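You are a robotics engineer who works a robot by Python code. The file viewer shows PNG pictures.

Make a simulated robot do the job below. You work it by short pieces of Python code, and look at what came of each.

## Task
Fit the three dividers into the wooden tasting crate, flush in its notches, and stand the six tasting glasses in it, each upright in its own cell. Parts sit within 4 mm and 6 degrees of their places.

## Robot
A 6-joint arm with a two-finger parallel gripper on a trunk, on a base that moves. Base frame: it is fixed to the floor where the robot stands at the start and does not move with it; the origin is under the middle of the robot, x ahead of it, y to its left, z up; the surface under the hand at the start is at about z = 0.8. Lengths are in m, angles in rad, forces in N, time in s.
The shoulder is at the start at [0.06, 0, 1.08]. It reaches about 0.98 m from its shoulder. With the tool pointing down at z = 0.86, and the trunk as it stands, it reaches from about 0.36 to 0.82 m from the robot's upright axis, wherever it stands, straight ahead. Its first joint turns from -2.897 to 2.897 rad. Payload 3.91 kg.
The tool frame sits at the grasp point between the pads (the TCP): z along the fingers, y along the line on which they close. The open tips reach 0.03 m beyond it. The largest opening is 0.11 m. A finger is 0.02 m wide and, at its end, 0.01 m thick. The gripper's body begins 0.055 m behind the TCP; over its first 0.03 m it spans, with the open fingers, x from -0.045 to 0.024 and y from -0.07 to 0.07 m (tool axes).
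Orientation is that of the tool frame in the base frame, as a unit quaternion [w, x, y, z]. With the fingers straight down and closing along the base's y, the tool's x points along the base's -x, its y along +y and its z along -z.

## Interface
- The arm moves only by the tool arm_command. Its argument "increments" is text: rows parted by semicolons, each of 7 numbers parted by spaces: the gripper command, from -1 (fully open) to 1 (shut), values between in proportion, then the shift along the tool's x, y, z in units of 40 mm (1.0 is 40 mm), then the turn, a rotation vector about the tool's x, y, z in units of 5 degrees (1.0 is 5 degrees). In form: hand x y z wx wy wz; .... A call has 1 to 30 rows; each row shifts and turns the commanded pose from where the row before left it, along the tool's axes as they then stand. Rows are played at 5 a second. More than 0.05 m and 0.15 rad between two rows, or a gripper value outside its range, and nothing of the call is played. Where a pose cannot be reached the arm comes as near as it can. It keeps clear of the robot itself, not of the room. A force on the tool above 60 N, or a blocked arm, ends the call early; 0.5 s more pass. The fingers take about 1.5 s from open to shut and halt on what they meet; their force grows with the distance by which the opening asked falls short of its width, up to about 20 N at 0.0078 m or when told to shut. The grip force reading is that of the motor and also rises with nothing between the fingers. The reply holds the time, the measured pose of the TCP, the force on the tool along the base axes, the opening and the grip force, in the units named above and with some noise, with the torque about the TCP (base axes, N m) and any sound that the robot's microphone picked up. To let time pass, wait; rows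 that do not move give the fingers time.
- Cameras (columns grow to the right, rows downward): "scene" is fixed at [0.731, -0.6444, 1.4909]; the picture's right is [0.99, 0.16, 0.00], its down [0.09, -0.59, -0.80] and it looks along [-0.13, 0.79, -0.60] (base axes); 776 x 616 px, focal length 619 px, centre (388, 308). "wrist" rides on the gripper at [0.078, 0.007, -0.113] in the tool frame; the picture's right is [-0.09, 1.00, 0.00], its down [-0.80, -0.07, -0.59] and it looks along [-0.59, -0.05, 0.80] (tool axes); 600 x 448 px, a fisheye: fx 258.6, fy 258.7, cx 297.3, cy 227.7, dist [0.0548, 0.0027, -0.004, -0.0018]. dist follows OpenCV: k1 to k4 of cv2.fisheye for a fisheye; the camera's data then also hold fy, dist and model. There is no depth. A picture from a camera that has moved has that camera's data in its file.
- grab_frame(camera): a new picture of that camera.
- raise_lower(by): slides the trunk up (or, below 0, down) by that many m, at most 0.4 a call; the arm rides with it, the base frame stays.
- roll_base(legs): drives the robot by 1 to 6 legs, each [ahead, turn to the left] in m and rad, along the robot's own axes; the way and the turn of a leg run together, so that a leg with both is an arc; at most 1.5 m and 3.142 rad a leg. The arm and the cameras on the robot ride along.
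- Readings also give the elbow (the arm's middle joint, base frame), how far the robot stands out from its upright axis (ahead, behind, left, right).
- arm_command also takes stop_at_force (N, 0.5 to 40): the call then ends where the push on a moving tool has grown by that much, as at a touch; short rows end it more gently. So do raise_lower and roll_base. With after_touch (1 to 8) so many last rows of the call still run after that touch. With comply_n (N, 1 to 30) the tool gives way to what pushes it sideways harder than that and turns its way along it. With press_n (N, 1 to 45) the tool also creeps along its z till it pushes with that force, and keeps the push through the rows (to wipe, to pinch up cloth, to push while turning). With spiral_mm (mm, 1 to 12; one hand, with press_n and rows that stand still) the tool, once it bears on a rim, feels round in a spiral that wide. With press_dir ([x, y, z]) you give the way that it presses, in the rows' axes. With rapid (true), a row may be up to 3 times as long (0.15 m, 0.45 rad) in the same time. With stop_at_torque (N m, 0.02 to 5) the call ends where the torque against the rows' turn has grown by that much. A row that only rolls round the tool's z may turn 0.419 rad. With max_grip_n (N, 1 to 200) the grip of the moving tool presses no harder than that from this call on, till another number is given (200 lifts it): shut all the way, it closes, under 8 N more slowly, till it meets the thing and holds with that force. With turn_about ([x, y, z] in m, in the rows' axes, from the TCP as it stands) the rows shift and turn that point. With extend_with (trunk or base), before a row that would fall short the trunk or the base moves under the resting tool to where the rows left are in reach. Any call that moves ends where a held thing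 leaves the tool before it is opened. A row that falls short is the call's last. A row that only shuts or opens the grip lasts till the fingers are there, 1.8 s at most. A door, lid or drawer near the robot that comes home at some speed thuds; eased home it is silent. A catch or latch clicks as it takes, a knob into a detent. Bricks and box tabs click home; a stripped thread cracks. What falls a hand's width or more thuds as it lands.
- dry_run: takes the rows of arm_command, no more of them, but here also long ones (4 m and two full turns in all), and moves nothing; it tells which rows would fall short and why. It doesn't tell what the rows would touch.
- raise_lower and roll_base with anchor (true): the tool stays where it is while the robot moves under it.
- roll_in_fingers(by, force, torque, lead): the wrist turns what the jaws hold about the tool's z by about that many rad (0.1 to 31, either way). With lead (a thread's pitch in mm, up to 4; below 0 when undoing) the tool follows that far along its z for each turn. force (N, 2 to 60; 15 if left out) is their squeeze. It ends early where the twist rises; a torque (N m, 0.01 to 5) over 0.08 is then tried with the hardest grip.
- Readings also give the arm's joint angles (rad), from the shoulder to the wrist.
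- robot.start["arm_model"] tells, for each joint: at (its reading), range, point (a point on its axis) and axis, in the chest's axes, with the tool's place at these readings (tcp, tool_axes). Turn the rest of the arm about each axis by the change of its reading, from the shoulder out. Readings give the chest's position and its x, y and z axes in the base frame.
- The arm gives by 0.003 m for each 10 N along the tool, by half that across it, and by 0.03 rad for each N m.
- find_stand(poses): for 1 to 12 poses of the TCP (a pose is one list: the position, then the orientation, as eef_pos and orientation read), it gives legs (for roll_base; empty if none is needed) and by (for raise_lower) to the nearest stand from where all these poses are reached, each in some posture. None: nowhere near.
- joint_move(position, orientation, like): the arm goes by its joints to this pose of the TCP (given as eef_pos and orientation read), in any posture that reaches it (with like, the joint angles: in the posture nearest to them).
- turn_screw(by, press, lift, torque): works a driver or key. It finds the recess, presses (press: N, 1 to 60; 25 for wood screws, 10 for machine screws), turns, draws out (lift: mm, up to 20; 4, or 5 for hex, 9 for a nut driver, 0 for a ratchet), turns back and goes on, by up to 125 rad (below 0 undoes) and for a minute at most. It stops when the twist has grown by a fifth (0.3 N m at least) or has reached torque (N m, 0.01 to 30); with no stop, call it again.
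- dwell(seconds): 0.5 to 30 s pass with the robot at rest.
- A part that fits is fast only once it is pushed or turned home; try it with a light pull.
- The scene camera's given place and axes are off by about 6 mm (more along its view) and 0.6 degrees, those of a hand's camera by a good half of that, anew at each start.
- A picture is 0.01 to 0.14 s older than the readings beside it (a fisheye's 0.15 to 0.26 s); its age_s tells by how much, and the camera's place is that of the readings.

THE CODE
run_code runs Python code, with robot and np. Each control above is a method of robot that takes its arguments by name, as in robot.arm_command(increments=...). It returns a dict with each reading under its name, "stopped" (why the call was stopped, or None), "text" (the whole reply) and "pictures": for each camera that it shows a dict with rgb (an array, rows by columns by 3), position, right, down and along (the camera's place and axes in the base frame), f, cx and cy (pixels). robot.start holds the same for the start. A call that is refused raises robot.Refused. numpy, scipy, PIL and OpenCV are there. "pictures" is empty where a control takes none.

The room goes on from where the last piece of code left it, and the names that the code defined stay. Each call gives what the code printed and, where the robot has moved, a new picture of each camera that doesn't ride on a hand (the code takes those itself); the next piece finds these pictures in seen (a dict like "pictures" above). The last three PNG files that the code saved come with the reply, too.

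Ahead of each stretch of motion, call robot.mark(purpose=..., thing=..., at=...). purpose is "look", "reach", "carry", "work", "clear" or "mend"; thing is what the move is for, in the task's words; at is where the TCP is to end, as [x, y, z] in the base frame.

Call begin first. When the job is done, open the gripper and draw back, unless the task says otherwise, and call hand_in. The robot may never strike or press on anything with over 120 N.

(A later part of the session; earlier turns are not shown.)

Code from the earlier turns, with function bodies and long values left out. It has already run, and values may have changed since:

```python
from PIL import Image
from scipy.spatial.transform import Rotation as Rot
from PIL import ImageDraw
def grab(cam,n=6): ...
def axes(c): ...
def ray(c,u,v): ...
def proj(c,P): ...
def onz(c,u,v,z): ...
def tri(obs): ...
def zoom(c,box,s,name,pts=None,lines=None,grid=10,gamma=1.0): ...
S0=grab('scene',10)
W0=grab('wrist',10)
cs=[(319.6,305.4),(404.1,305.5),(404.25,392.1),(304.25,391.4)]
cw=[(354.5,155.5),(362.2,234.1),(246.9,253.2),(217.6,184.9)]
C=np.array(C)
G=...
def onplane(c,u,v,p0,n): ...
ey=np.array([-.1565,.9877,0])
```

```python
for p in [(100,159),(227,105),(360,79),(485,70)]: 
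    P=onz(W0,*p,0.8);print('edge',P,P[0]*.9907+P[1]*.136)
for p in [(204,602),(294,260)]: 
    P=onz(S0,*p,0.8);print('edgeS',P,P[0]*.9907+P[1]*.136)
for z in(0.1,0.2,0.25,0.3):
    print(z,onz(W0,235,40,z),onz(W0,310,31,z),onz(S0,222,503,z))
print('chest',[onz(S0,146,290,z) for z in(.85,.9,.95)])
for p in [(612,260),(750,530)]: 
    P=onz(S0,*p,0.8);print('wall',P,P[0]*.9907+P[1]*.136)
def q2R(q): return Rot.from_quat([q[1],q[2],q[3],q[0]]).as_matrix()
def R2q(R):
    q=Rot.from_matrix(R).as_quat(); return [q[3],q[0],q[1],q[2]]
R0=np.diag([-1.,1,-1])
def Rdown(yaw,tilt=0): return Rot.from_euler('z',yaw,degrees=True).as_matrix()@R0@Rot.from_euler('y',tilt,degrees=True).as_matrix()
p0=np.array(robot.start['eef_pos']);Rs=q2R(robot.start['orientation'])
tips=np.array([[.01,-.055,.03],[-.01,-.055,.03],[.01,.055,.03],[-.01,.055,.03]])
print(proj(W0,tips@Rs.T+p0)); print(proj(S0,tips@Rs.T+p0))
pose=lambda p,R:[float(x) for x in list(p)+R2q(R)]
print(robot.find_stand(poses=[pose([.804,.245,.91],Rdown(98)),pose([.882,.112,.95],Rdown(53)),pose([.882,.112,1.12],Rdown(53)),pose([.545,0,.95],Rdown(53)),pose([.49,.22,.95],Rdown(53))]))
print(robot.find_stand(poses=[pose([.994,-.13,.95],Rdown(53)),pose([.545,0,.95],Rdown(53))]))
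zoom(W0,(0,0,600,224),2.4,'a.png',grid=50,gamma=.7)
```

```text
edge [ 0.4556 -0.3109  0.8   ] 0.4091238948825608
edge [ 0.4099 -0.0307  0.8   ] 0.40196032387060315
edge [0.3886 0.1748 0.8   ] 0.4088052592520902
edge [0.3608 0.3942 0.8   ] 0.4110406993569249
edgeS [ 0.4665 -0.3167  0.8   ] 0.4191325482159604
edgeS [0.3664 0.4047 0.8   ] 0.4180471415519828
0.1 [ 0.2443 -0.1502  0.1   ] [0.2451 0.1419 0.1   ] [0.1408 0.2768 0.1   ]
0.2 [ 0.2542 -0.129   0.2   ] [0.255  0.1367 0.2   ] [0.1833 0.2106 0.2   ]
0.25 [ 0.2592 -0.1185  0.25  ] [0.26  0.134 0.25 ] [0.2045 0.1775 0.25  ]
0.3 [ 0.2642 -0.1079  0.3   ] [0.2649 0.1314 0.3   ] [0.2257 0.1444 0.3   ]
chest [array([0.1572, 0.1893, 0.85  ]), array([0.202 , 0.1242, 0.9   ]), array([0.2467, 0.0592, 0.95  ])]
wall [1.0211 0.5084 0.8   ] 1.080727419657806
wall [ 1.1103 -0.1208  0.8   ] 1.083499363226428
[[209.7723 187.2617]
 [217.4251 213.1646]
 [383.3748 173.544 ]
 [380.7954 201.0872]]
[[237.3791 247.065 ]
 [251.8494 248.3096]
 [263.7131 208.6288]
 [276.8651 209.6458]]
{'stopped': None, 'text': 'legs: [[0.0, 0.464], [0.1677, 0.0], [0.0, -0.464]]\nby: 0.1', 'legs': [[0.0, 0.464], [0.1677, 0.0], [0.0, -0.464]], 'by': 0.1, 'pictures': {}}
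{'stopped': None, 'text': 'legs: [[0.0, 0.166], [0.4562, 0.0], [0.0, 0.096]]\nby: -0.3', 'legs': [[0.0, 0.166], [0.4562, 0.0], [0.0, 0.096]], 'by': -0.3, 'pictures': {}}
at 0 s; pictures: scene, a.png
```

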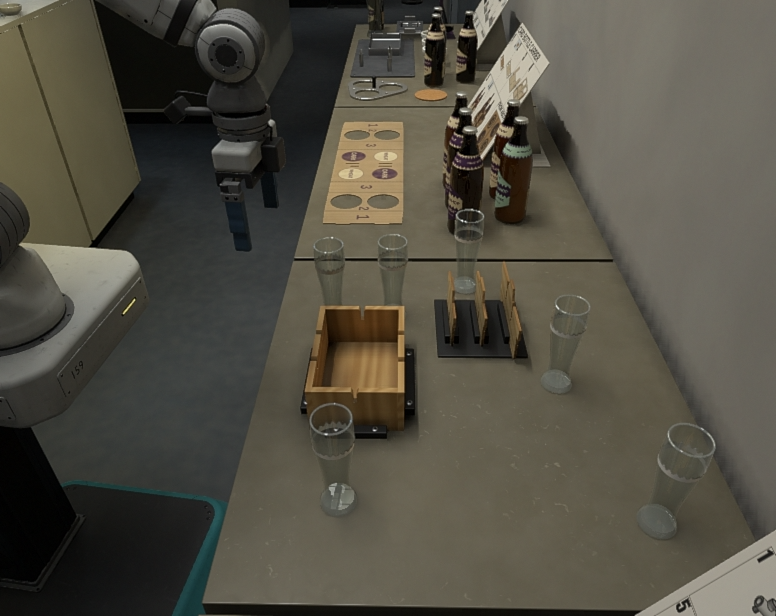

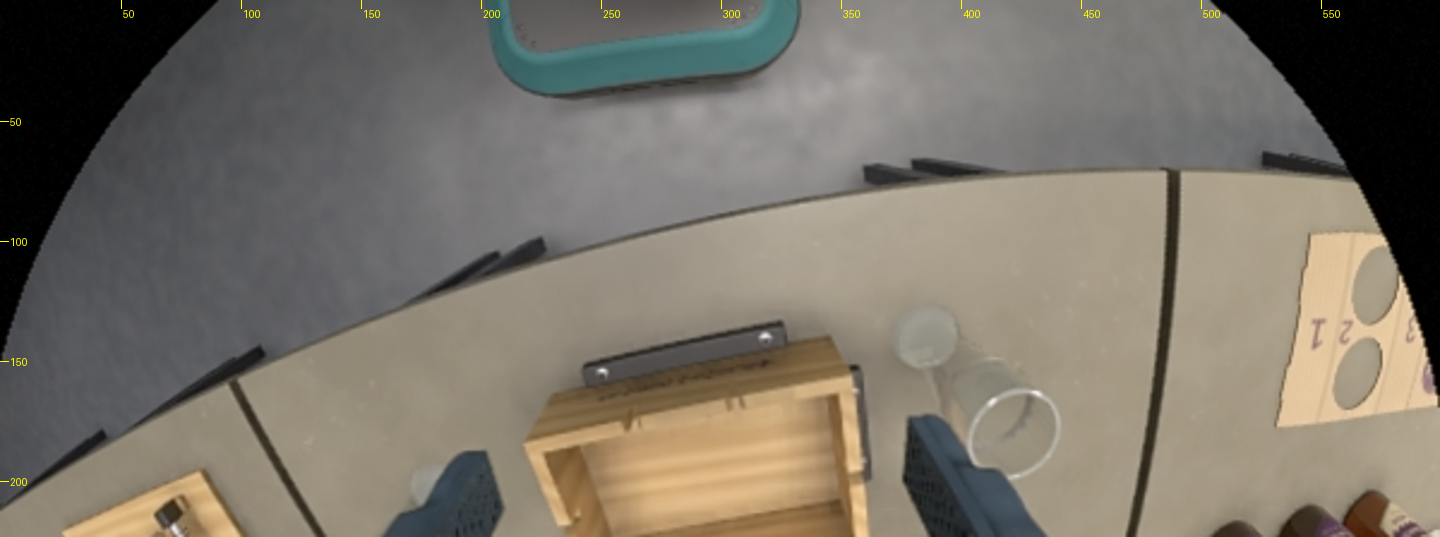

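```python
from scipy.optimize import least_squares
for p in [(226,99),(227,105),(207,105),(360,69),(360,75),(380,66)]: print('leg',onz(W0,*p,0))
AM=robot.start['arm_model'];at=np.array(AM['at']);rng=np.array(AM['range']);pts=np.array(AM['point']);ax=np.array(AM['axis'])
J=[0,1,3,4,5,6]
def fk(q):
    p=np.array(AM['tcp']);R=np.array(AM['tool_axes']).T
    for i in J[::-1]:
        r=Rot.from_rotvec(ax[i]/np.linalg.norm(ax[i])*(q[i]-at[i])).as_matrix();p=pts[i]+r@(p-pts[i]);R=r@R
    return p,R
def ik(p,R,base=(0,0,0),cz=1.0786,q0=None):
    Rb=Rot.from_euler('z',base[2]).as_matrix();pl=Rb.T@(np.array(p)-[base[0],base[1],cz]);Rl=Rb.T@R
    q=at.copy() if q0 is None else np.array(q0,float)
    def f(x):
        q[J]=x;a,b=fk(q);return np.r_[a-pl,.3*Rot.from_matrix(b.T@Rl).as_rotvec()]
    s=least_squares(f,np.clip(q[J],rng[J,0]+1e-3,rng[J,1]-1e-3),bounds=(rng[J,0],rng[J,1]));q[J]=s.x
    return q.copy(),np.linalg.norm(s.fun)
print(np.linalg.norm(pts[3]-pts[1]),np.linalg.norm(pts[5]-pts[3]))
for b in (0.13,0.15):
  print(b)
  for n,p,R in [('long',[.804,.245,.91],Rdown(98)),('long',[.804,.245,.91],Rdown(-82)),('longup',[.804,.245,1.08],Rdown(-82)),('crate',[.567,.06,.91],Rdown(-82)),('crate',[.57,.03,.91],Rdown(8)),('E',[.882,.112,.96],Rdown(53)),('Eup',[.882,.112,1.13],Rdown(53)),('cell',[.545,0,.97],Rdown(53)),('cell',[.528,.117,.97],Rdown(53)),('B',[.485,.22,.96],Rdown(53)),('F',[.99,-.13,.96],Rdown(-8,-20)),('F',[.99,-.13,.96],Rdown(-8,-30))]:
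    q,e=ik(p,R,(b,0,0));print(n,q,round(e,4),R[:,2])
zoom(S0,(0,150,300,616),2.4,'a.png',grid=50,gamma=.7)
```

```text
leg [ 0.4894 -0.2547  0.    ]
leg [ 0.5179 -0.2552  0.    ]
leg [ 0.5017 -0.3505  0.    ]
leg [0.4099 0.3533 0.    ]
leg [0.4369 0.3528 0.    ]
leg [0.3964 0.4445 0.    ]
0.4017703821836548 0.3719107823121024
0.13
long [-0.3797  0.901   0.      1.2844  0.      0.9563 -1.3307] 0.0 [ 0.  0. -1.]
long [-0.3796  0.901   0.      1.2845  0.      0.9562  1.8109] 0.0 [ 0.  0. -1.]
longup [-0.3796  0.7309  0.      1.1211  0.      1.2897  1.8109] 0.0 [ 0.  0. -1.]
crate [-0.1579  0.3963  0.      2.303   0.      0.4424  1.5891] 0.0 [ 0.  0. -1.]
crate [-0.0789  0.3955  0.      2.3046  0.      0.4416 -0.0607] 0.0 [ 0.  0. -1.]
E [-0.1605  0.9508  0.      1.0374  0.      1.1535 -0.7644] 0.0 [ 0.  0. -1.]
Eup [-0.1605  0.8701  0.      0.7293  0.      1.5423 -0.7644] 0.0 [ 0.  0. -1.]
cell [-0.0002  0.2068  0.      2.3494  0.      0.5855 -0.9248] 0.0 [ 0.  0. -1.]
cell [-0.3333  0.2119  0.      2.3418  0.0001  0.5881 -0.5917] 0.0 [ 0.  0. -1.]
B [-0.6407  0.2538  0.      2.3194  0.0001  0.5685 -0.2843] 0.0 [ 0.  0. -1.]
F [ 0.163   1.1106  0.      0.7512  0.01    0.9309 -0.0279] 0.0 [ 0.3387 -0.0476 -0.9397]
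F [ 0.1641  1.0032  0.      1.0105  0.0215  0.6046 -0.0388] 0.0 [ 0.4951 -0.0696 -0.866 ]
0.15
long [-0.3912  0.8572  0.      1.3737  0.      0.9108 -1.3191] 0.0 [ 0.  0. -1.]
long [-0.3912  0.8572  0.      1.3737  0.      0.9108  1.8224] 0.0 [ 0.  0. -1.]
longup [-0.3912  0.6762  0.      1.2189  0.      1.2465  1.8224] 0.0 [ 0.  0. -1.]
crate [-0.1665  0.3669  0.      2.3612  0.      0.4137  1.5978] 0.0 [ 0.  0. -1.]
crate [-0.0832  0.3658  0.      2.3633  0.      0.4126 -0.0563] 0.0 [ 0.  0. -1.]
E [-0.1652  0.8917  0.      1.154   0.      1.0959 -0.7597] 0.0 [ 0.  0. -1.]
Eup [-0.1652  0.7847  0.      0.8882  0.      1.4688 -0.7597] 0.0 [ 0.  0. -1.]
cell [-0.0002  0.1687  0.      2.4058  0.      0.5673 -0.9248] 0.0 [ 0.  0. -1.]
cell [-0.3526  0.176   0.      2.395   0.0001  0.5706 -0.5724] 0.0 [ 0.  0. -1.]
B [-0.6747  0.225   0.      2.3648  0.0001  0.5519 -0.2504] 0.0 [ 0.  0. -1.]
F [ 0.1675  1.0302  0.      0.9137  0.0127  0.849  -0.0345] 0.0 [ 0.3387 -0.0476 -0.9397]
F [ 0.1689  0.9436  0.      1.1307  0.0282  0.5441 -0.0494] 0.0 [ 0.4951 -0.0696 -0.866 ]
at 0 s; pictures: a.png
```

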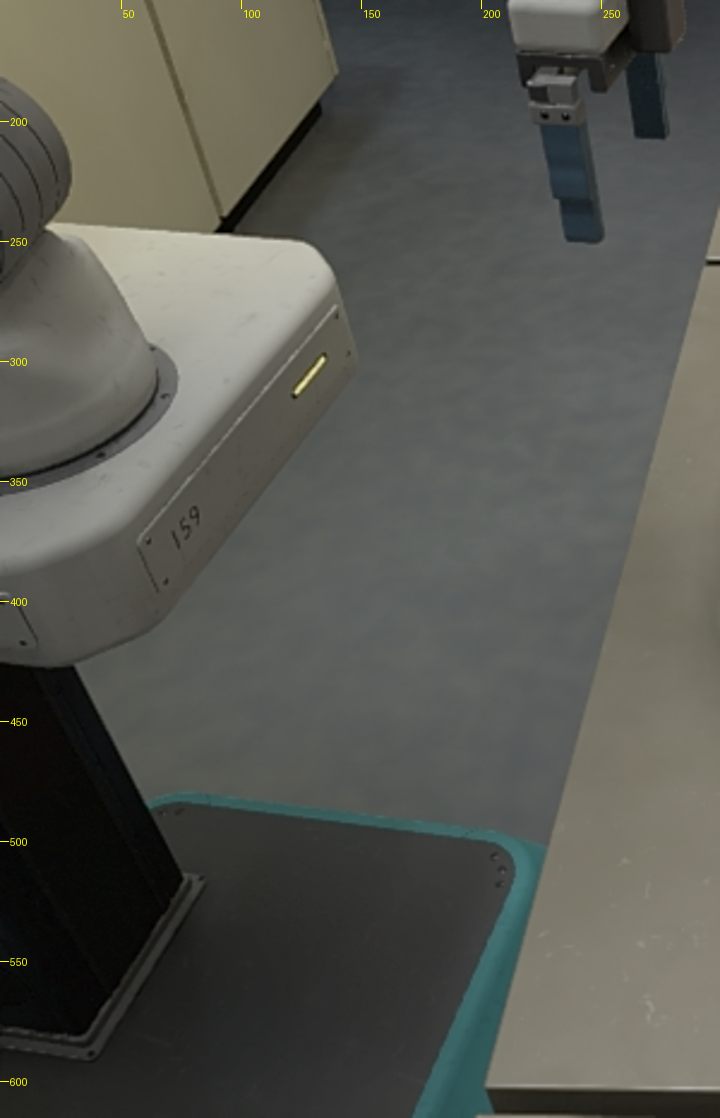

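```python
def grab(cam,n=6):
    ps=[robot.grab_frame(camera=cam)['pictures'][cam] for i in range(n)]
    p=dict(ps[-1]); p['rgb']=np.clip(np.mean([x['rgb'].astype(float) for x in ps],0)+.5,0,255).astype(np.uint8)
    for k in('position','right','down','along'):
        p[k]=np.mean([x[k] for x in ps],0); p['sd_'+k]=np.std([x[k] for x in ps],0)
    return p
r=robot.grab_frame(camera='wrist');print(r.keys(),r['text'])
W0=grab('wrist',10);print(W0['position'],W0['sd_position'],W0['sd_right'])
robot.mark(purpose='reach',thing='long divider',at=[0.583,0.076,1.095])
last=robot.roll_base(legs=[[0.15,0.0]]);print(last['text'])
W1=grab('wrist',10);S1=grab('scene',6);print(W1['position'],W1['sd_position'],W1['right'],W1['along'])
zoom(W1,(0,0,600,448),2,'a.png',grid=50)
```

```text
dict_keys(['stopped', 'text', 'taken', 'pictures']) taken
[0.3548 0.084  1.2087] [0. 0. 0.] [0. 0. 0.]
time_s: 2.1
eef_pos: [0.5876, 0.0762, 1.0947]
orientation: [0.0, 0.001, 1.0, 0.0]
contact_force: [0.3, -0.2, 0.2]
torque: [-0.02, 0.05, -0.02]
opening: 0.1098
grip_force: 0.0
joint angles: [-0.202, 0.044, 0.0, 2.126, 0.0, 0.972, 0.202]
elbow: [0.2687, 0.0107, 1.4773]
trunk travel left (down, up): [-0.505, 0.105]
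robot x, y, heading: [0.1545, 0.0048, -0.001]
stands out: [0.485, 0.26, 0.263, 0.263]
chest position: [0.1535, -0.0006, 1.0796]
chest axes: [[1.0, -0.0002, 0.0001], [0.0002, 1.0, 0.0], [-0.0001, 0.0, 1.0]]
[0.5094 0.0845 1.2083] [0. 0. 0.] [ 0.0896  0.996  -0.0001] [ 0.592  -0.0532 -0.8042]
at 2 s; pictures: scene, a.png
```

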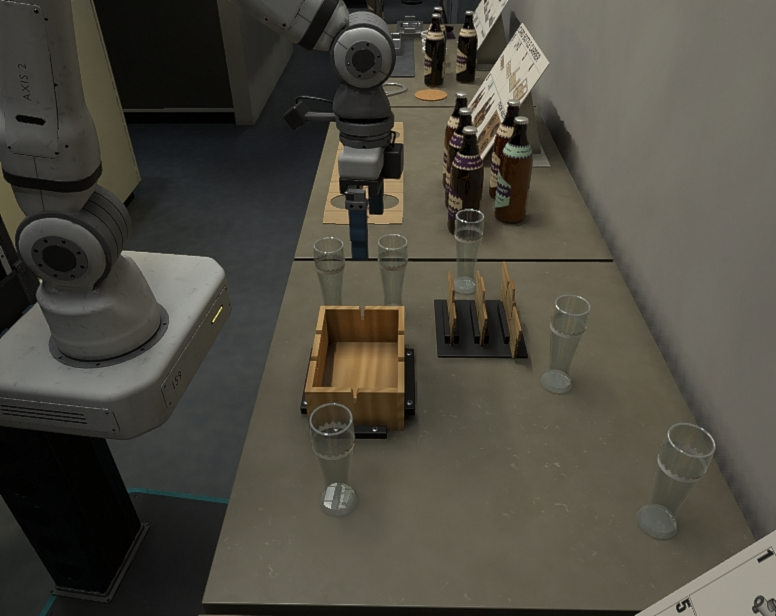

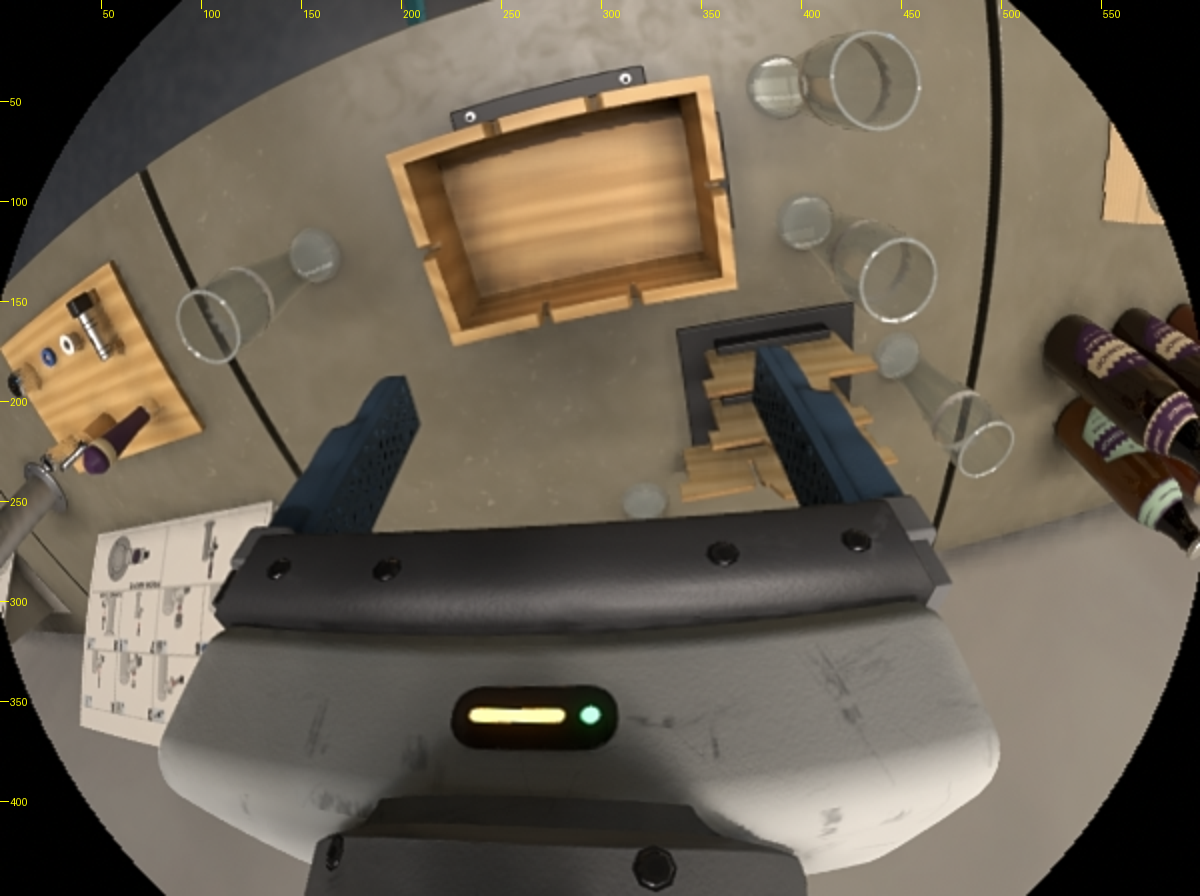

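```python
zoom(W1,(180,25,380,185),7,'a.png')
zoom(W1,(320,140,470,270),8,'b.png')
zoom(S1,(330,180,410,275),10,'c.png',gamma=.6)
```

```text
at 2 s; pictures: a.png, b.png, c.png
```

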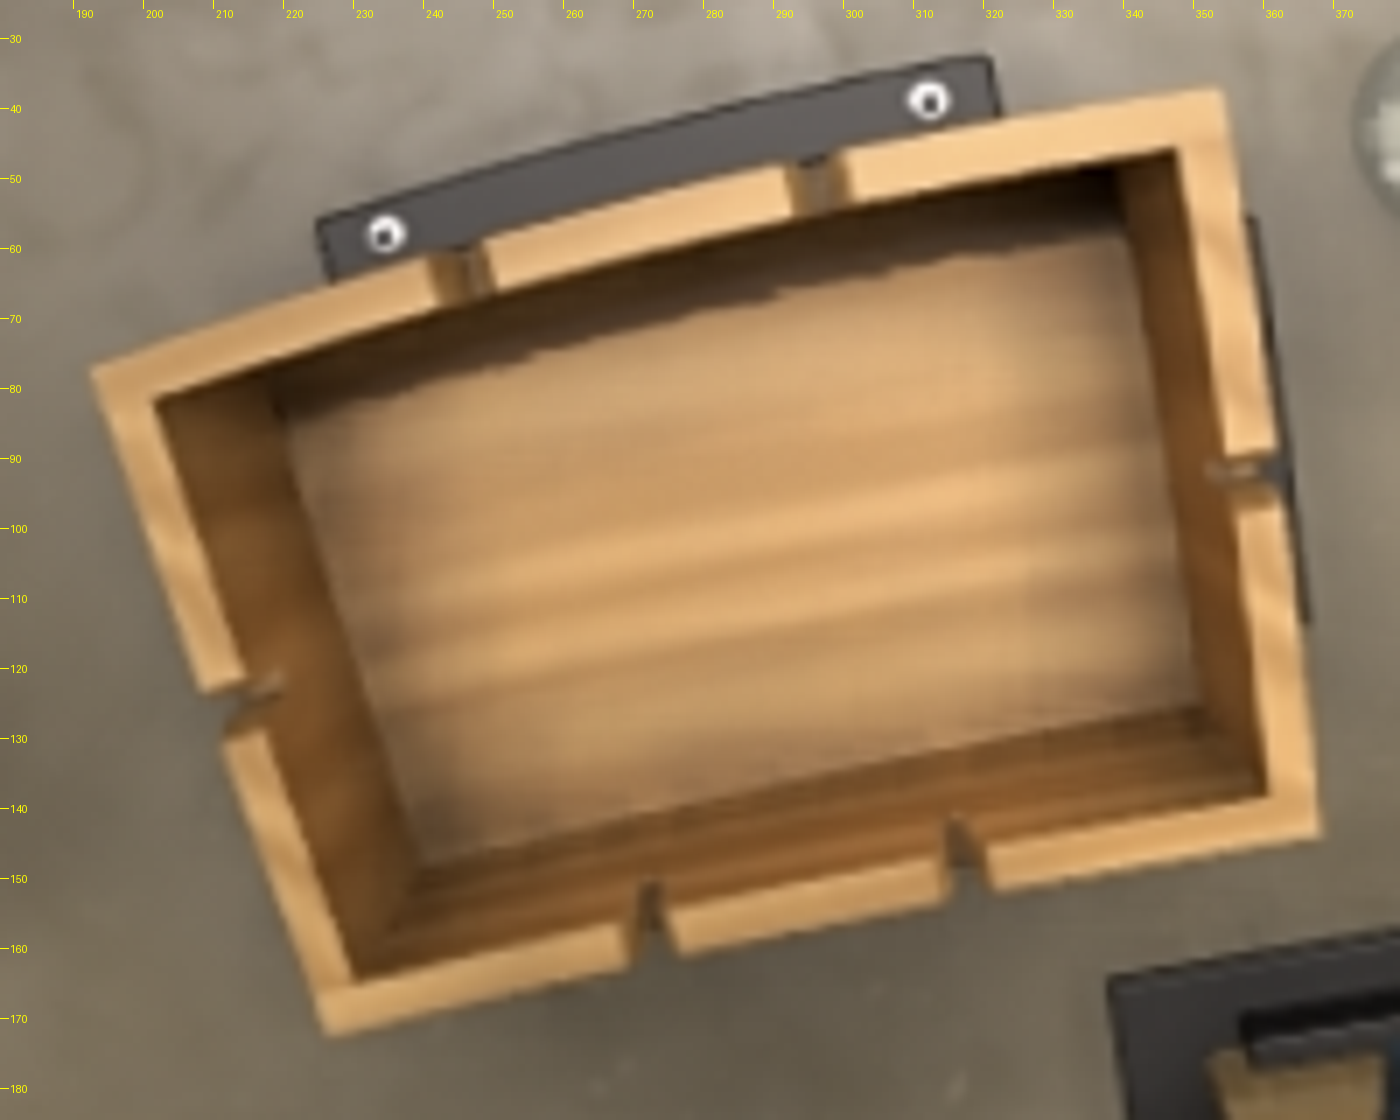

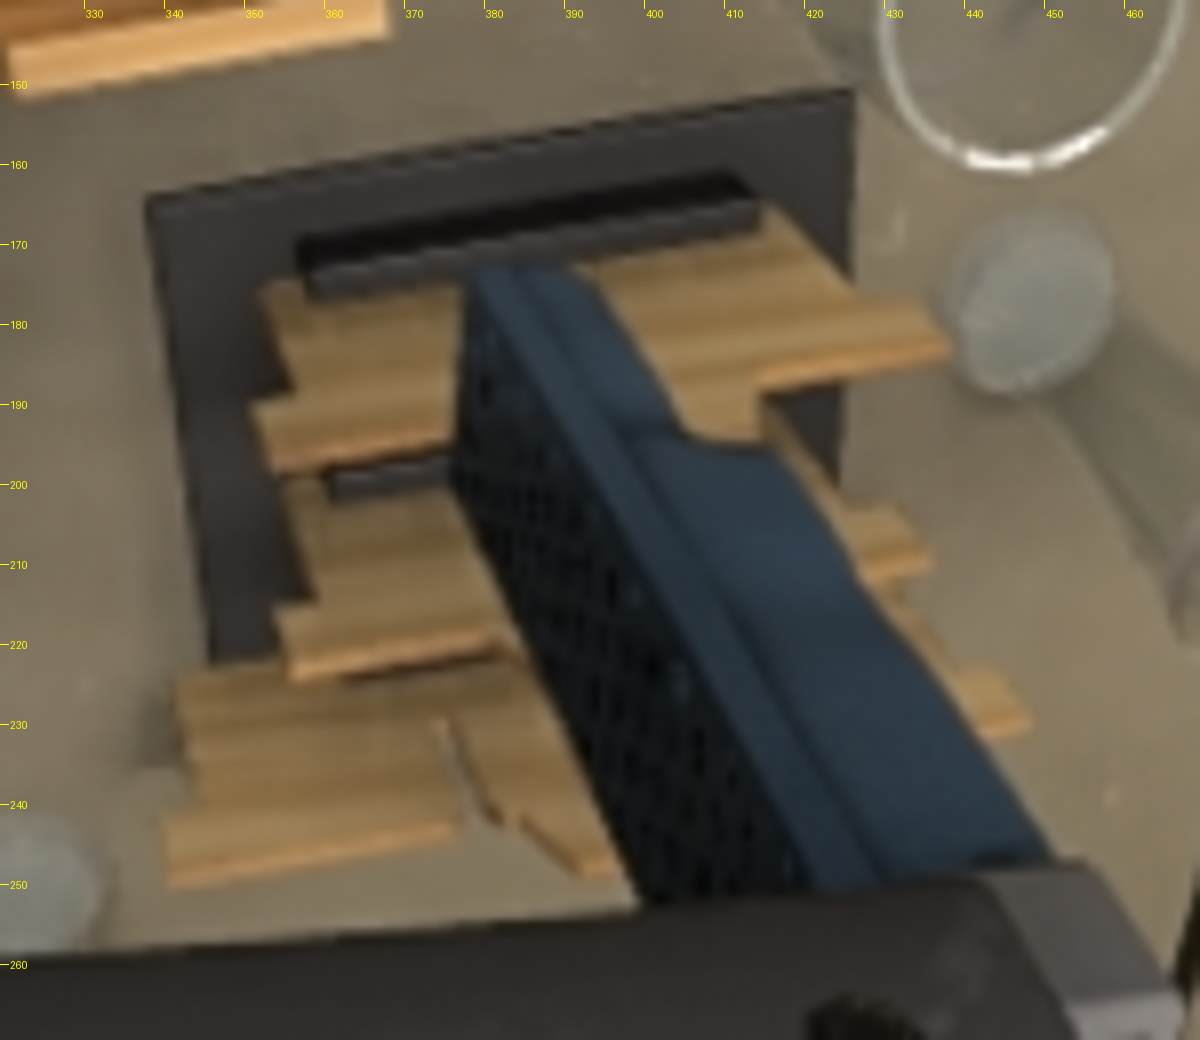

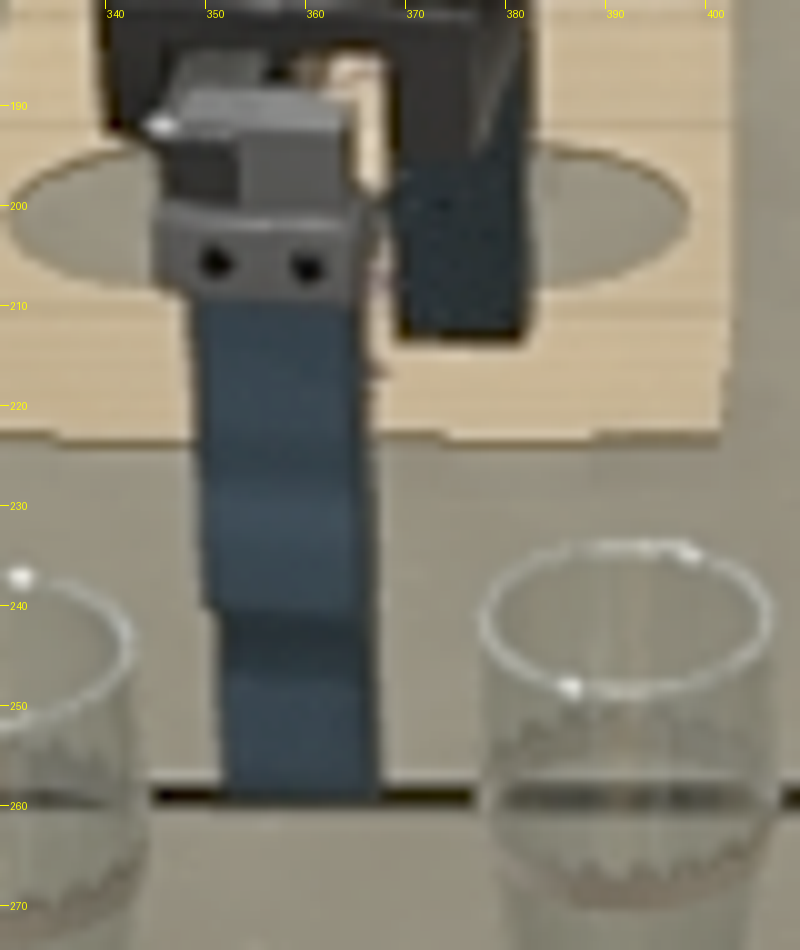

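```python
from scipy.spatial.transform import Slerp
from scipy.ndimage import gaussian_filter1d
def cur(): return np.array(last['eef_pos']),q2R(last['orientation'])
def gcmd(w): return float(np.clip(1-2*w/0.11,-1,1))
GW=0.11
def rows_from(poses,p,R):
    out=[]
    for P,Q,g in poses:
        d=R.T@(P-p)/.04; w=Rot.from_matrix(R.T@Q).as_rotvec()/np.radians(5)
        out.append(' '.join('%.5f'%x for x in [g,*d,*w])); p,R=P,Q
    return '; '.join(out)
def plan(wps,v=0.035,wv=0.11,blend=0.015,start=None,hold=0):
    # wps: (pos,R or None,opening or None); one eased, corner-blended path
    p,R=start if start else cur(); P=[p];Rs=[R];Gs=[GW]
    for a,b,g in wps:
        P.append(np.array(a,float));Rs.append(Rs[-1] if b is None else b);Gs.append(Gs[-1] if g is None else g)
    P=np.array(P);L=[max(np.linalg.norm(P[i+1]-P[i]),v/wv*Rot.from_matrix(Rs[i].T@Rs[i+1]).magnitude(),1e-5) for i in range(len(P)-1)]
    s=np.r_[0,np.cumsum(L)];N=1000;u=np.linspace(0,s[-1],N)
    X=np.c_[np.array([np.interp(u,s,P[:,k]) for k in range(3)]).T,(Rot.from_matrix(R).inv()*Slerp(s,Rot.from_matrix(np.array(Rs)))(u)).as_rotvec()]
    if len(wps)>1 and blend>0:
        E=np.vstack([2*X[0]-X[:0:-1],X,2*X[-1]-X[-2::-1]]);X=gaussian_filter1d(E,blend/s[-1]*N,axis=0,mode='nearest')[N-1:2*N-1]
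    n=1
    while True:
        k=np.arange(n);sp=np.minimum(1,np.minimum((k+1)/3,(n-k)/3.5))
        if sp.sum()*v>=s[-1]: break
        n+=1
    t=np.cumsum(sp)/sp.sum()*s[-1];out=[]
    for tt in t:
        x=np.array([np.interp(tt,u,X[:,k]) for k in range(6)]);out.append((x[:3],R@Rot.from_rotvec(x[3:]).as_matrix(),gcmd(np.interp(tt,s,Gs))))
    out+=[out[-1]]*hold
    return out,p,R,Gs[-1]
def brief():
    p,R=cur(); e=Rot.from_matrix(R@R0.T).as_euler('ZYX',degrees=True)
    print('t',last['time_s'],'p',p,'ypr',e.round(2),'F',last['contact_force'],'T',last['torque'],'open',last['opening'],'grip',last['grip_force'],'stop',last['stopped'])
    known=('time_s','eef_pos','orientation','contact_force','torque','opening','grip_force','joint angles','elbow','trunk travel','robot x','stands out','chest')
    for l in last['text'].split('\n'):
        if not l.startswith(known): print('   >',l)
def go(wps,v=0.035,wv=0.11,blend=0.015,start=None,hold=0,**kw):
    global last,GW
    out,p,R,g=plan(wps,v,wv,blend,start,hold); assert len(out)<=30,len(out)
    last=robot.arm_command(increments=rows_from(out,p,R),**kw);GW=g;brief()
robot.mark(purpose='reach',thing='long divider',at=[0.803,0.245,0.908])
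go([([0.74,0.19,1.05],Rdown(-40),0.06)])
W2=grab('wrist',10);S2=grab('scene',6);L2=last
zoom(W2,(0,0,600,448),2,'a.png',grid=50)
```

```text
t 4.5 p [0.7399 0.1913 1.0492] ypr [-39.99  -0.32   0.12] F [1.1, -0.9, 0.6] T [-0.04, -0.01, 0.0] open 0.0591 grip 0.1 stop None
   > joints allow a turn about the tool's z of: [1.92, -4.014]
at 5 s; pictures: scene, a.png
```

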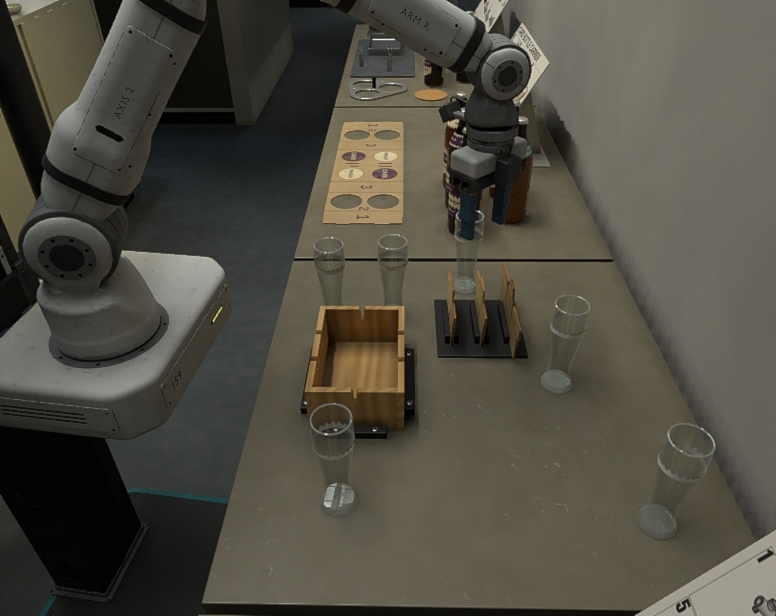

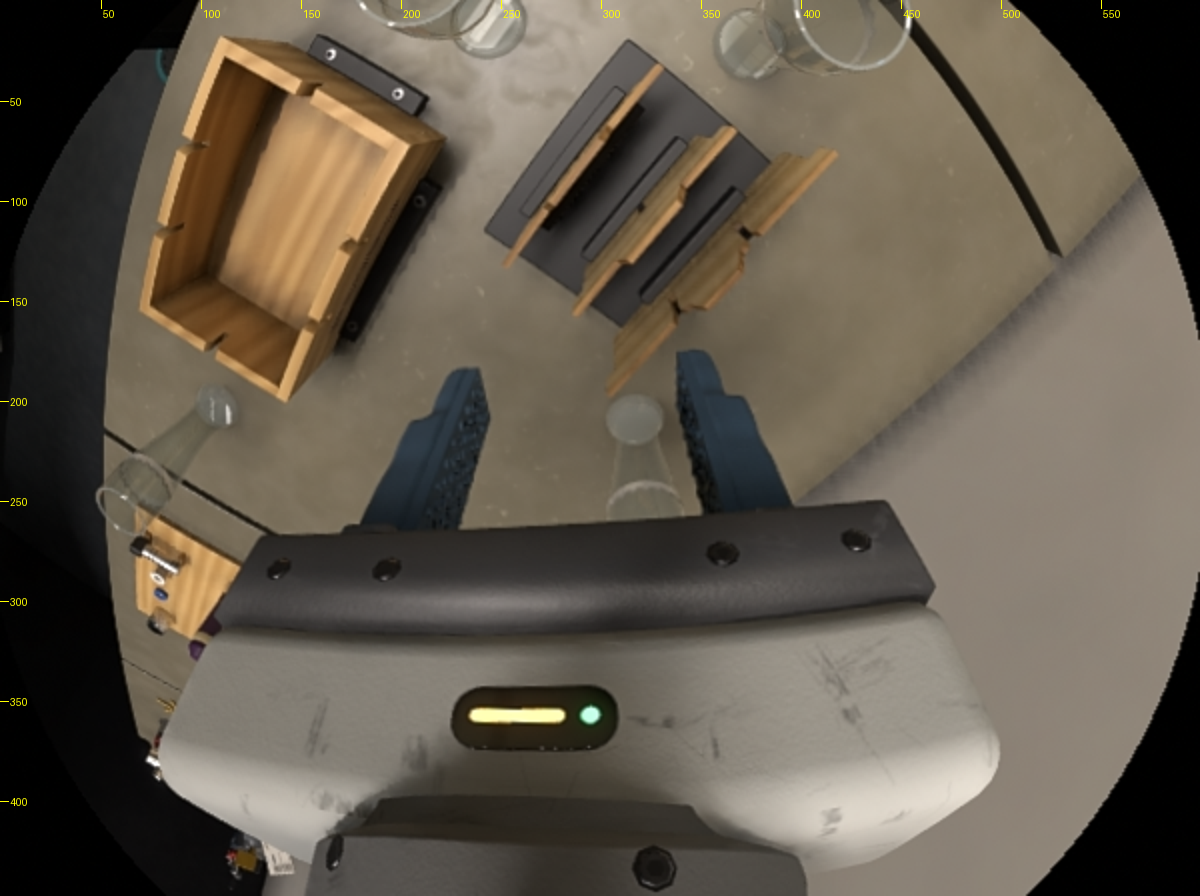

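```python
zoom(W2,(60,10,240,210),6,'a.png')
zoom(W2,(230,10,430,220),6,'b.png')
zoom(S2,(440,170,530,250),10,'c.png',gamma=.6)
```

```text
at 5 s; pictures: a.png, b.png, c.png
```

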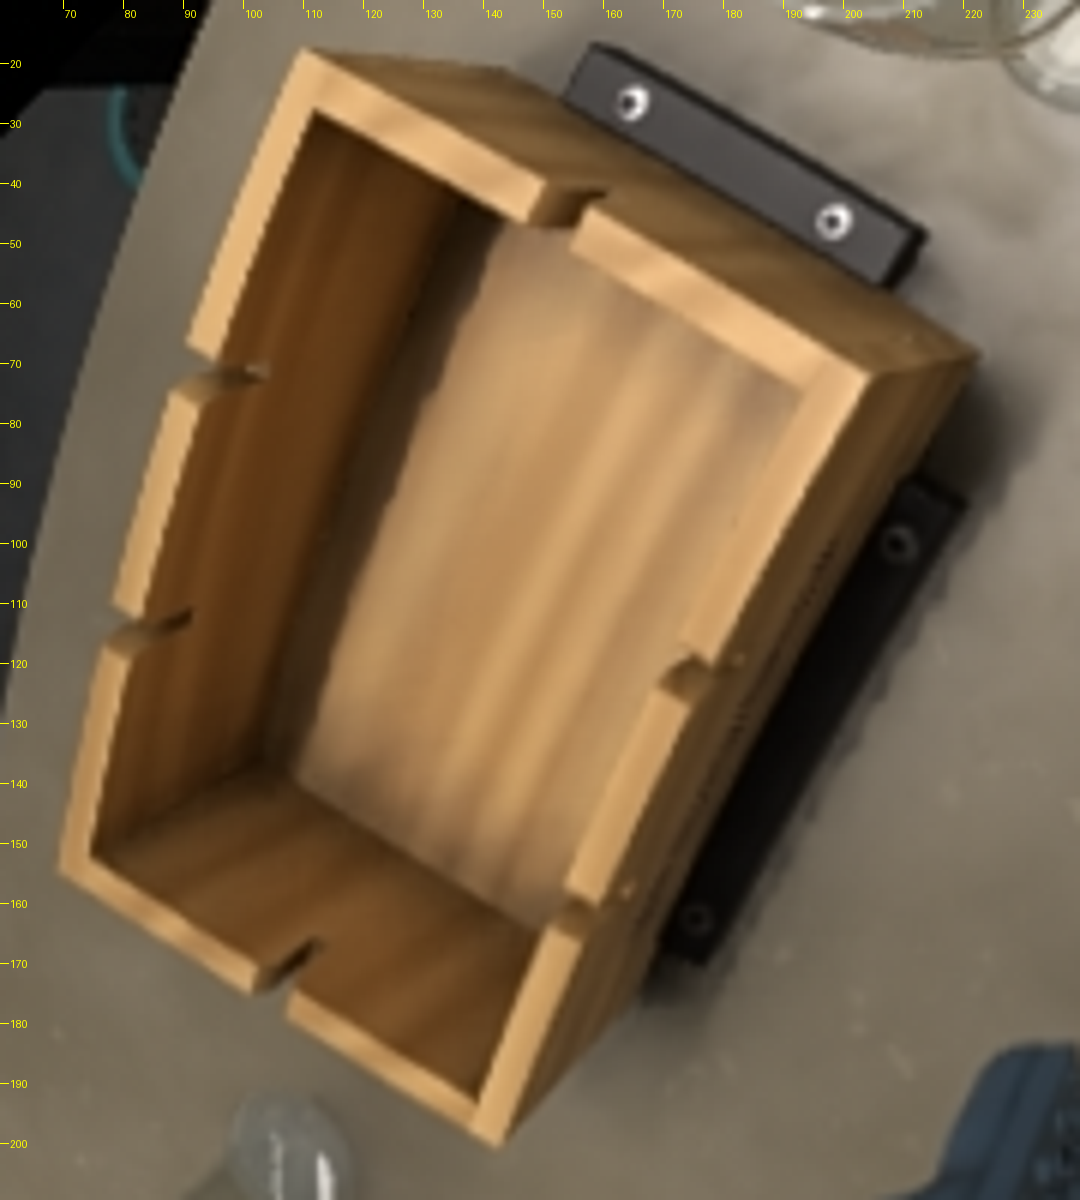

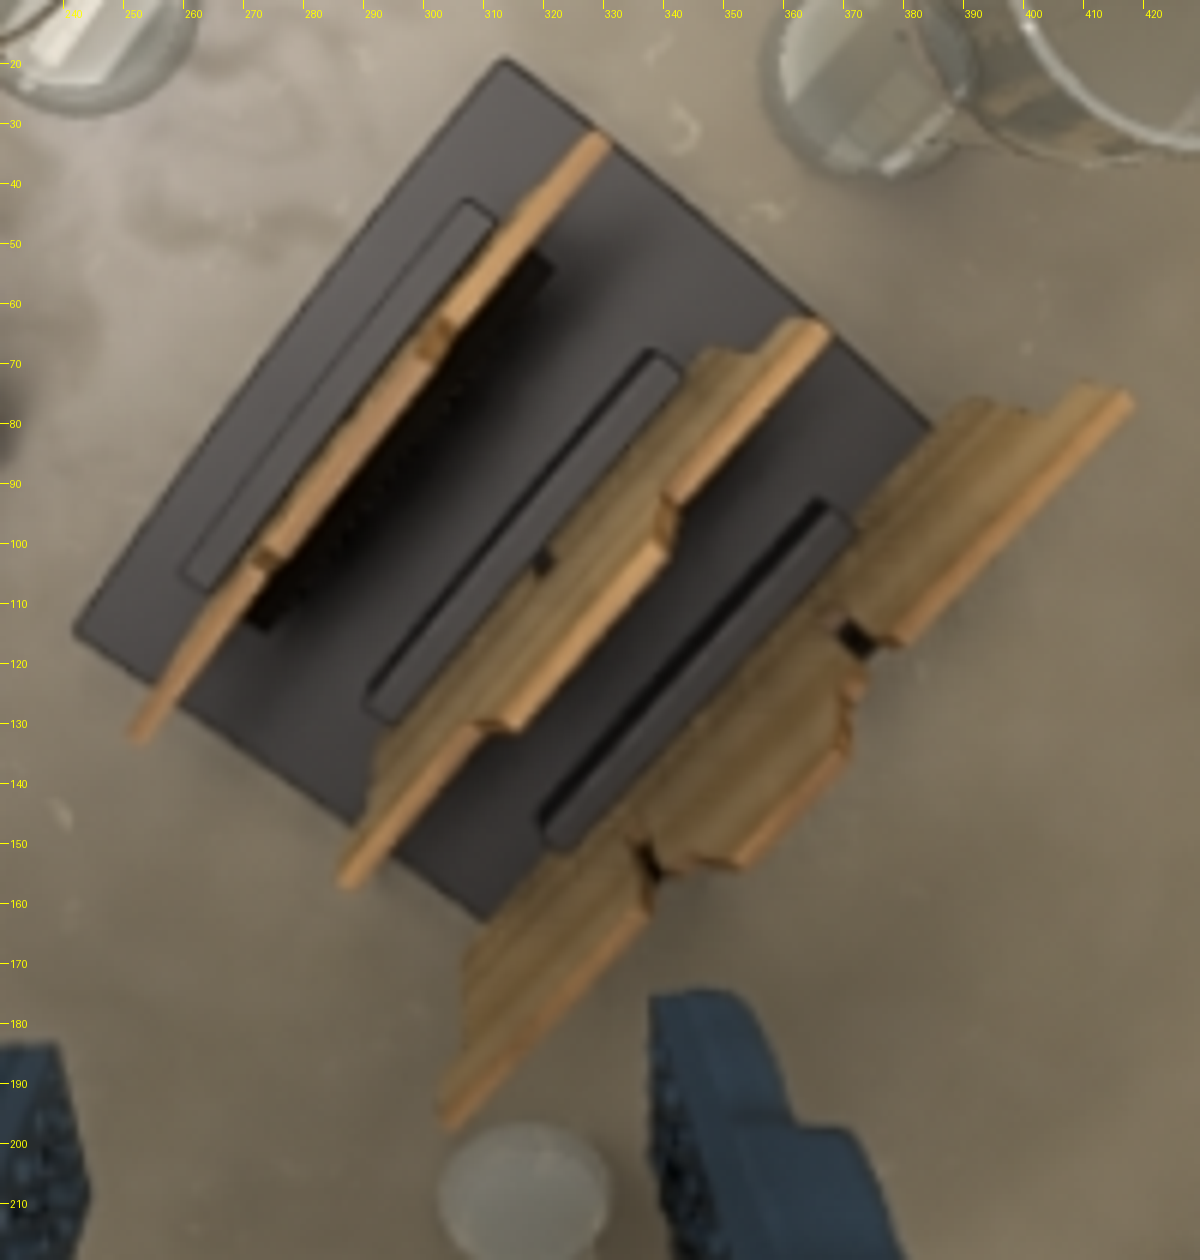

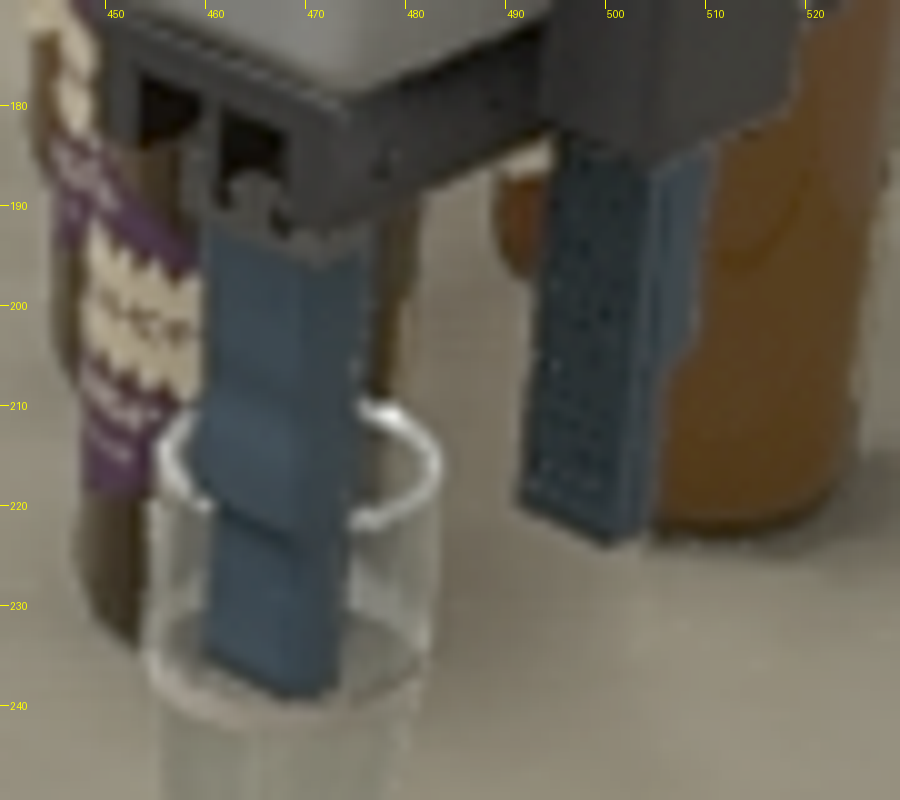

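```python
def Z(box,s): return lambda X,Y:(box[0]+X/s-.5,box[1]+Y/s-.5)
# nominal camera pose in the tool frame
Rtc=Rs.T@axes(W0); ptc=Rs.T@(W0['position']-p0); print(ptc)
pp,RR=cur(); print(RR.T@(W2['position']-pp), Rot.from_matrix(Rtc.T@RR.T@axes(W2)).as_rotvec())
def toolpose(W):
    R=axes(W)@Rtc.T; return W['position']-R@ptc,R
def cor(c,x):
    d=dict(c);A=axes(c);d['position']=np.array(c['position'])+A@x[:3];B=A@Rot.from_rotvec(x[3:6]).as_matrix();d['right'],d['down'],d['along']=B.T;return d
OBS=[] # (cam, name, uv)
def add(c,z,**k):
    for n,v in k.items(): OBS.append((c,n,np.array(z(*v))))
add(S0,Z((295,295),8),o0=(201,87),o1=(877,88),o2=(878,781),o3=(78,775),i0=(242,114),i1=(829,119),i2=(823,741),i3=(138,736),b2=(873,1086),sEp=(912,465),sEm=(917,860))
add(W0,Z((210,120),7),o0=(1015,252),o1=(1069,802),o2=(262,936),o3=(57,458),i0=(975,306),i1=(1025,773),i2=(283,899),i3=(116,482),b0=(950,141),b3=(143,310),sWp=(762,147),sWm=(286,250))
add(W1,Z((180,25),7),o0=(1222,88),o1=(1321,835),o2=(328,1037),o3=(90,370),i0=(1177,148),i1=(1268,794),i2=(355,981),i3=(154,402),sWp=(929,101),sWm=(385,234))
add(W2,Z((60,10),6),o0=(303,46),o1=(873,375),o2=(499,1149),o3=(58,871),i0=(315,109),i1=(803,391),i2=(478,1102),i3=(91,855),b1=(981,354),sEp=(898,543),sEm=(696,917))
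add(S0,Z((425,250),10),rk0=(91,496),rk3=(130,1053),d1m=(300,682),d1p=(245,209),d2m=(613,685),d2p=(530,208),d3m=(957,806),d3p=(789,111),t1m=(285,404),t2m=(589,407),t2p=(565,269),t3m=(889,389))
add(W1,Z((320,140),8),rk0=(855,90),rk3=(145,201),d1m=(274,468),d1p=(950,346),d2m=(291,675),d2p=(932,561),d3m=(170,881),d3p=(1031,722))
add(W2,Z((230,10),6),rk0=(505,57),rk3=(72,631),d1m=(135,741),d1p=(603,135),d2m=(346,885),d2p=(824,323),d3m=(447,1125),d3p=(1129,396),t2m=(512,728),t2p=(661,541),t3m=(741,866),t1m=(277,548))
FOB=[] # (cam, toolpose, sx, sy, opening, uv)
def addf(c,W,op,z,l):
    for sx,sy,v in l: FOB.append((c,toolpose(W),sx,sy,op,np.array(z(*v))))
I=lambda a,b:(a,b)
addf(W0,W0,.1098,I,[(1,-1,(202.1,187.3)),(-1,-1,(209.6,211.2)),(1,1,(378,173.6)),(-1,1,(375.8,199.7))])
addf(W2,W2,.0591,Z((230,10),6),[(1,-1,(58,1043)),(-1,-1,(92,1194)),(1,1,(649,996)),(-1,1,(648,1155))])
addf(S0,W0,.1098,Z((150,70),6),[(1,1,(686,825)),(-1,1,(766,829))])
addf(S1,W1,.1098,Z((330,180),10),[(1,1,(396,341)),(-1,1,(526,345))])
addf(S2,W2,.0591,Z((440,170),10),[(1,1,(516,505)),(-1,1,(606,549))])
SG=[(-1,1),(1,1),(1,-1),(-1,-1)]
def cpt(cr,u,v,z):
    c,s=np.cos(cr[2]),np.sin(cr[2]);return np.array([cr[0]+c*u-s*v,cr[1]+s*u+c*v,z])
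def BA(verbose=True):
    global XS,XW,CR,FP,FG
    names=sorted({n for c,n,u in OBS if not(len(n)==2 and n[0] in 'oib')})
    init=[tri([(c,*u) for c,m,u in OBS if m==n])[0] for n in names]
    x0=np.r_[np.zeros(12),.568,.062,.137,.877,.14,.2,.01,.8,.009,.03,0,np.ravel(init)]
    def res(x,det=False):
        cr=x[12:20];fp=dict(zip(names,x[23:].reshape(-1,3)));r=[];cc={}
        def C(c):
            if id(c) not in cc: cc[id(c)]=cor(c,x[6:12] if c.get('model') else x[:6])
            return cc[id(c)]
        for c,n,u in OBS:
            if n in fp:P=fp[n]
            else:
                a,b=SG[int(n[1])];t=cr[6] if n[0]=='i' else 0
                P=cpt(cr,a*(cr[4]/2-t),b*(cr[5]/2-t),cr[7] if n[0]=='b' else cr[3])
            r.append((proj(C(c),P)[0]-u)/.35)
        for c,(p,R),sx,sy,op,u in FOB:
            r.append((proj(C(c),p+R@[sx*x[20],sy*(op/2+x[22]),x[21]])[0]-u)/.45)
        if det:return r
        return np.r_[np.ravel(r),x[:3]/.007,x[3:6]/.011,x[6:9]/.004,x[9:12]/.007,(x[20]-.01)/.001,(x[21]-.03)/.001,x[22]/.001]
    s=least_squares(res,x0,loss='soft_l1',x_scale=.001);x=s.x;sd=np.sqrt(np.diag(np.linalg.inv(s.jac.T@s.jac)))
    XS,XW,CR,FG=x[:6],x[6:12],x[12:20],x[20:23];FP=dict(zip(names,x[23:].reshape(-1,3)))
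    print('rms',np.sqrt(np.mean(s.fun**2)));print('XS',XS,sd[:6]);print('XW',XW,sd[6:12]);print('CR',CR,np.degrees(CR[2]),sd[12:20]);print('FG',FG)
    r=res(x,True)
    for i,e in enumerate(r):
        if np.abs(e).max()>2.2: print('  big',i,OBS[i][1] if i<len(OBS) else 'finger',e)
    if verbose:
        for n in names: print(n,FP[n])
BA()
CW=lambda W:cor(W,XW); CS=lambda S:cor(S,XS)
for i in '123':
    a,b=FP['d%sm'%i],FP['d%sp'%i];print(i,(a+b)/2,np.linalg.norm(a-b),np.degrees(np.arctan2(*(b-a)[1::-1])))
```

```text
[ 0.0786  0.0074 -0.1136]
[ 0.0791  0.0081 -0.1132] [ 0.0007 -0.0019 -0.0002]
rms 0.7068153581100214
XS [ 0.0019  0.0008  0.007  -0.003  -0.0059  0.0111] [0.0021 0.0025 0.0015 0.0026 0.0022 0.0015]
XW [ 0.0045  0.0005 -0.0016 -0.0019  0.0021 -0.0093] [0.0003 0.0007 0.001  0.0019 0.0011 0.0015]
CR [0.5682 0.0652 0.1351 0.8747 0.1391 0.202  0.0096 0.7971] 7.74268153143719 [0.0004 0.0004 0.0014 0.0011 0.0003 0.0004 0.0002 0.0014]
FG [0.0095 0.03   0.0014]
  big 14 o3 [-0.0866 -2.6179]
d1m [0.7086 0.1568 0.8729]
d1p [0.6892 0.2945 0.8718]
d2m [0.7584 0.1634 0.8719]
d2p [0.7393 0.3016 0.872 ]
d3m [0.8125 0.1395 0.8719]
d3p [0.7851 0.3391 0.8723]
rk0 [0.6634 0.3016 0.8   ]
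rk3 [0.6848 0.143  0.801 ]
sEm [0.653  0.0197 0.81  ]
sEp [0.6379 0.1317 0.8104]
sWm [ 0.4968 -0.0016  0.8103]
sWp [0.4819 0.1103 0.8088]
t1m [0.7015 0.2057 0.8922]
t2m [0.7524 0.2119 0.8923]
t2p [0.7457 0.2532 0.8915]
t3m [0.8011 0.2251 0.8915]
1 [0.6989 0.2256 0.8723] 0.1390183370068654 98.00005477059267
2 [0.7489 0.2325 0.872 ] 0.13957150570705526 97.88163697154255
3 [0.7988 0.2393 0.8721] 0.20151827434536074 97.8061041164216
at 5 s; pictures: none, as the robot has not moved
```

```python
robot.mark(purpose='reach',thing='long divider',at=[0.7988,0.2393,0.892])
go([([0.7988,0.2393,0.985],Rdown(-82.2),0.03),([0.7988,0.2393,0.945],None,None)],v=0.03)
W3=grab('wrist',10);S3=grab('scene',6);L3=last;print(toolpose(W3)[0])
zoom(W3,(0,0,600,448),2,'a.png',grid=50)
zoom(CW(W3),(130,0,370,280),4.5,'b.png',pts=[FP[n] for n in FP if n[0] in 'dt'])
zoom(S3,(470,220,550,330),10,'c.png',gamma=.6)
```

```text
t 7.2 p [0.7983 0.2392 0.946 ] ypr [-81.97   0.03  -0.48] F [-0.4, 0.9, 0.1] T [0.0, -0.01, -0.02] open 0.0308 grip 0.0 stop None
   > joints allow a turn about the tool's z of: [1.047, -4.712]
[0.7969 0.2381 0.9455]
at 7 s; pictures: scene, a.png, b.png, c.png
```

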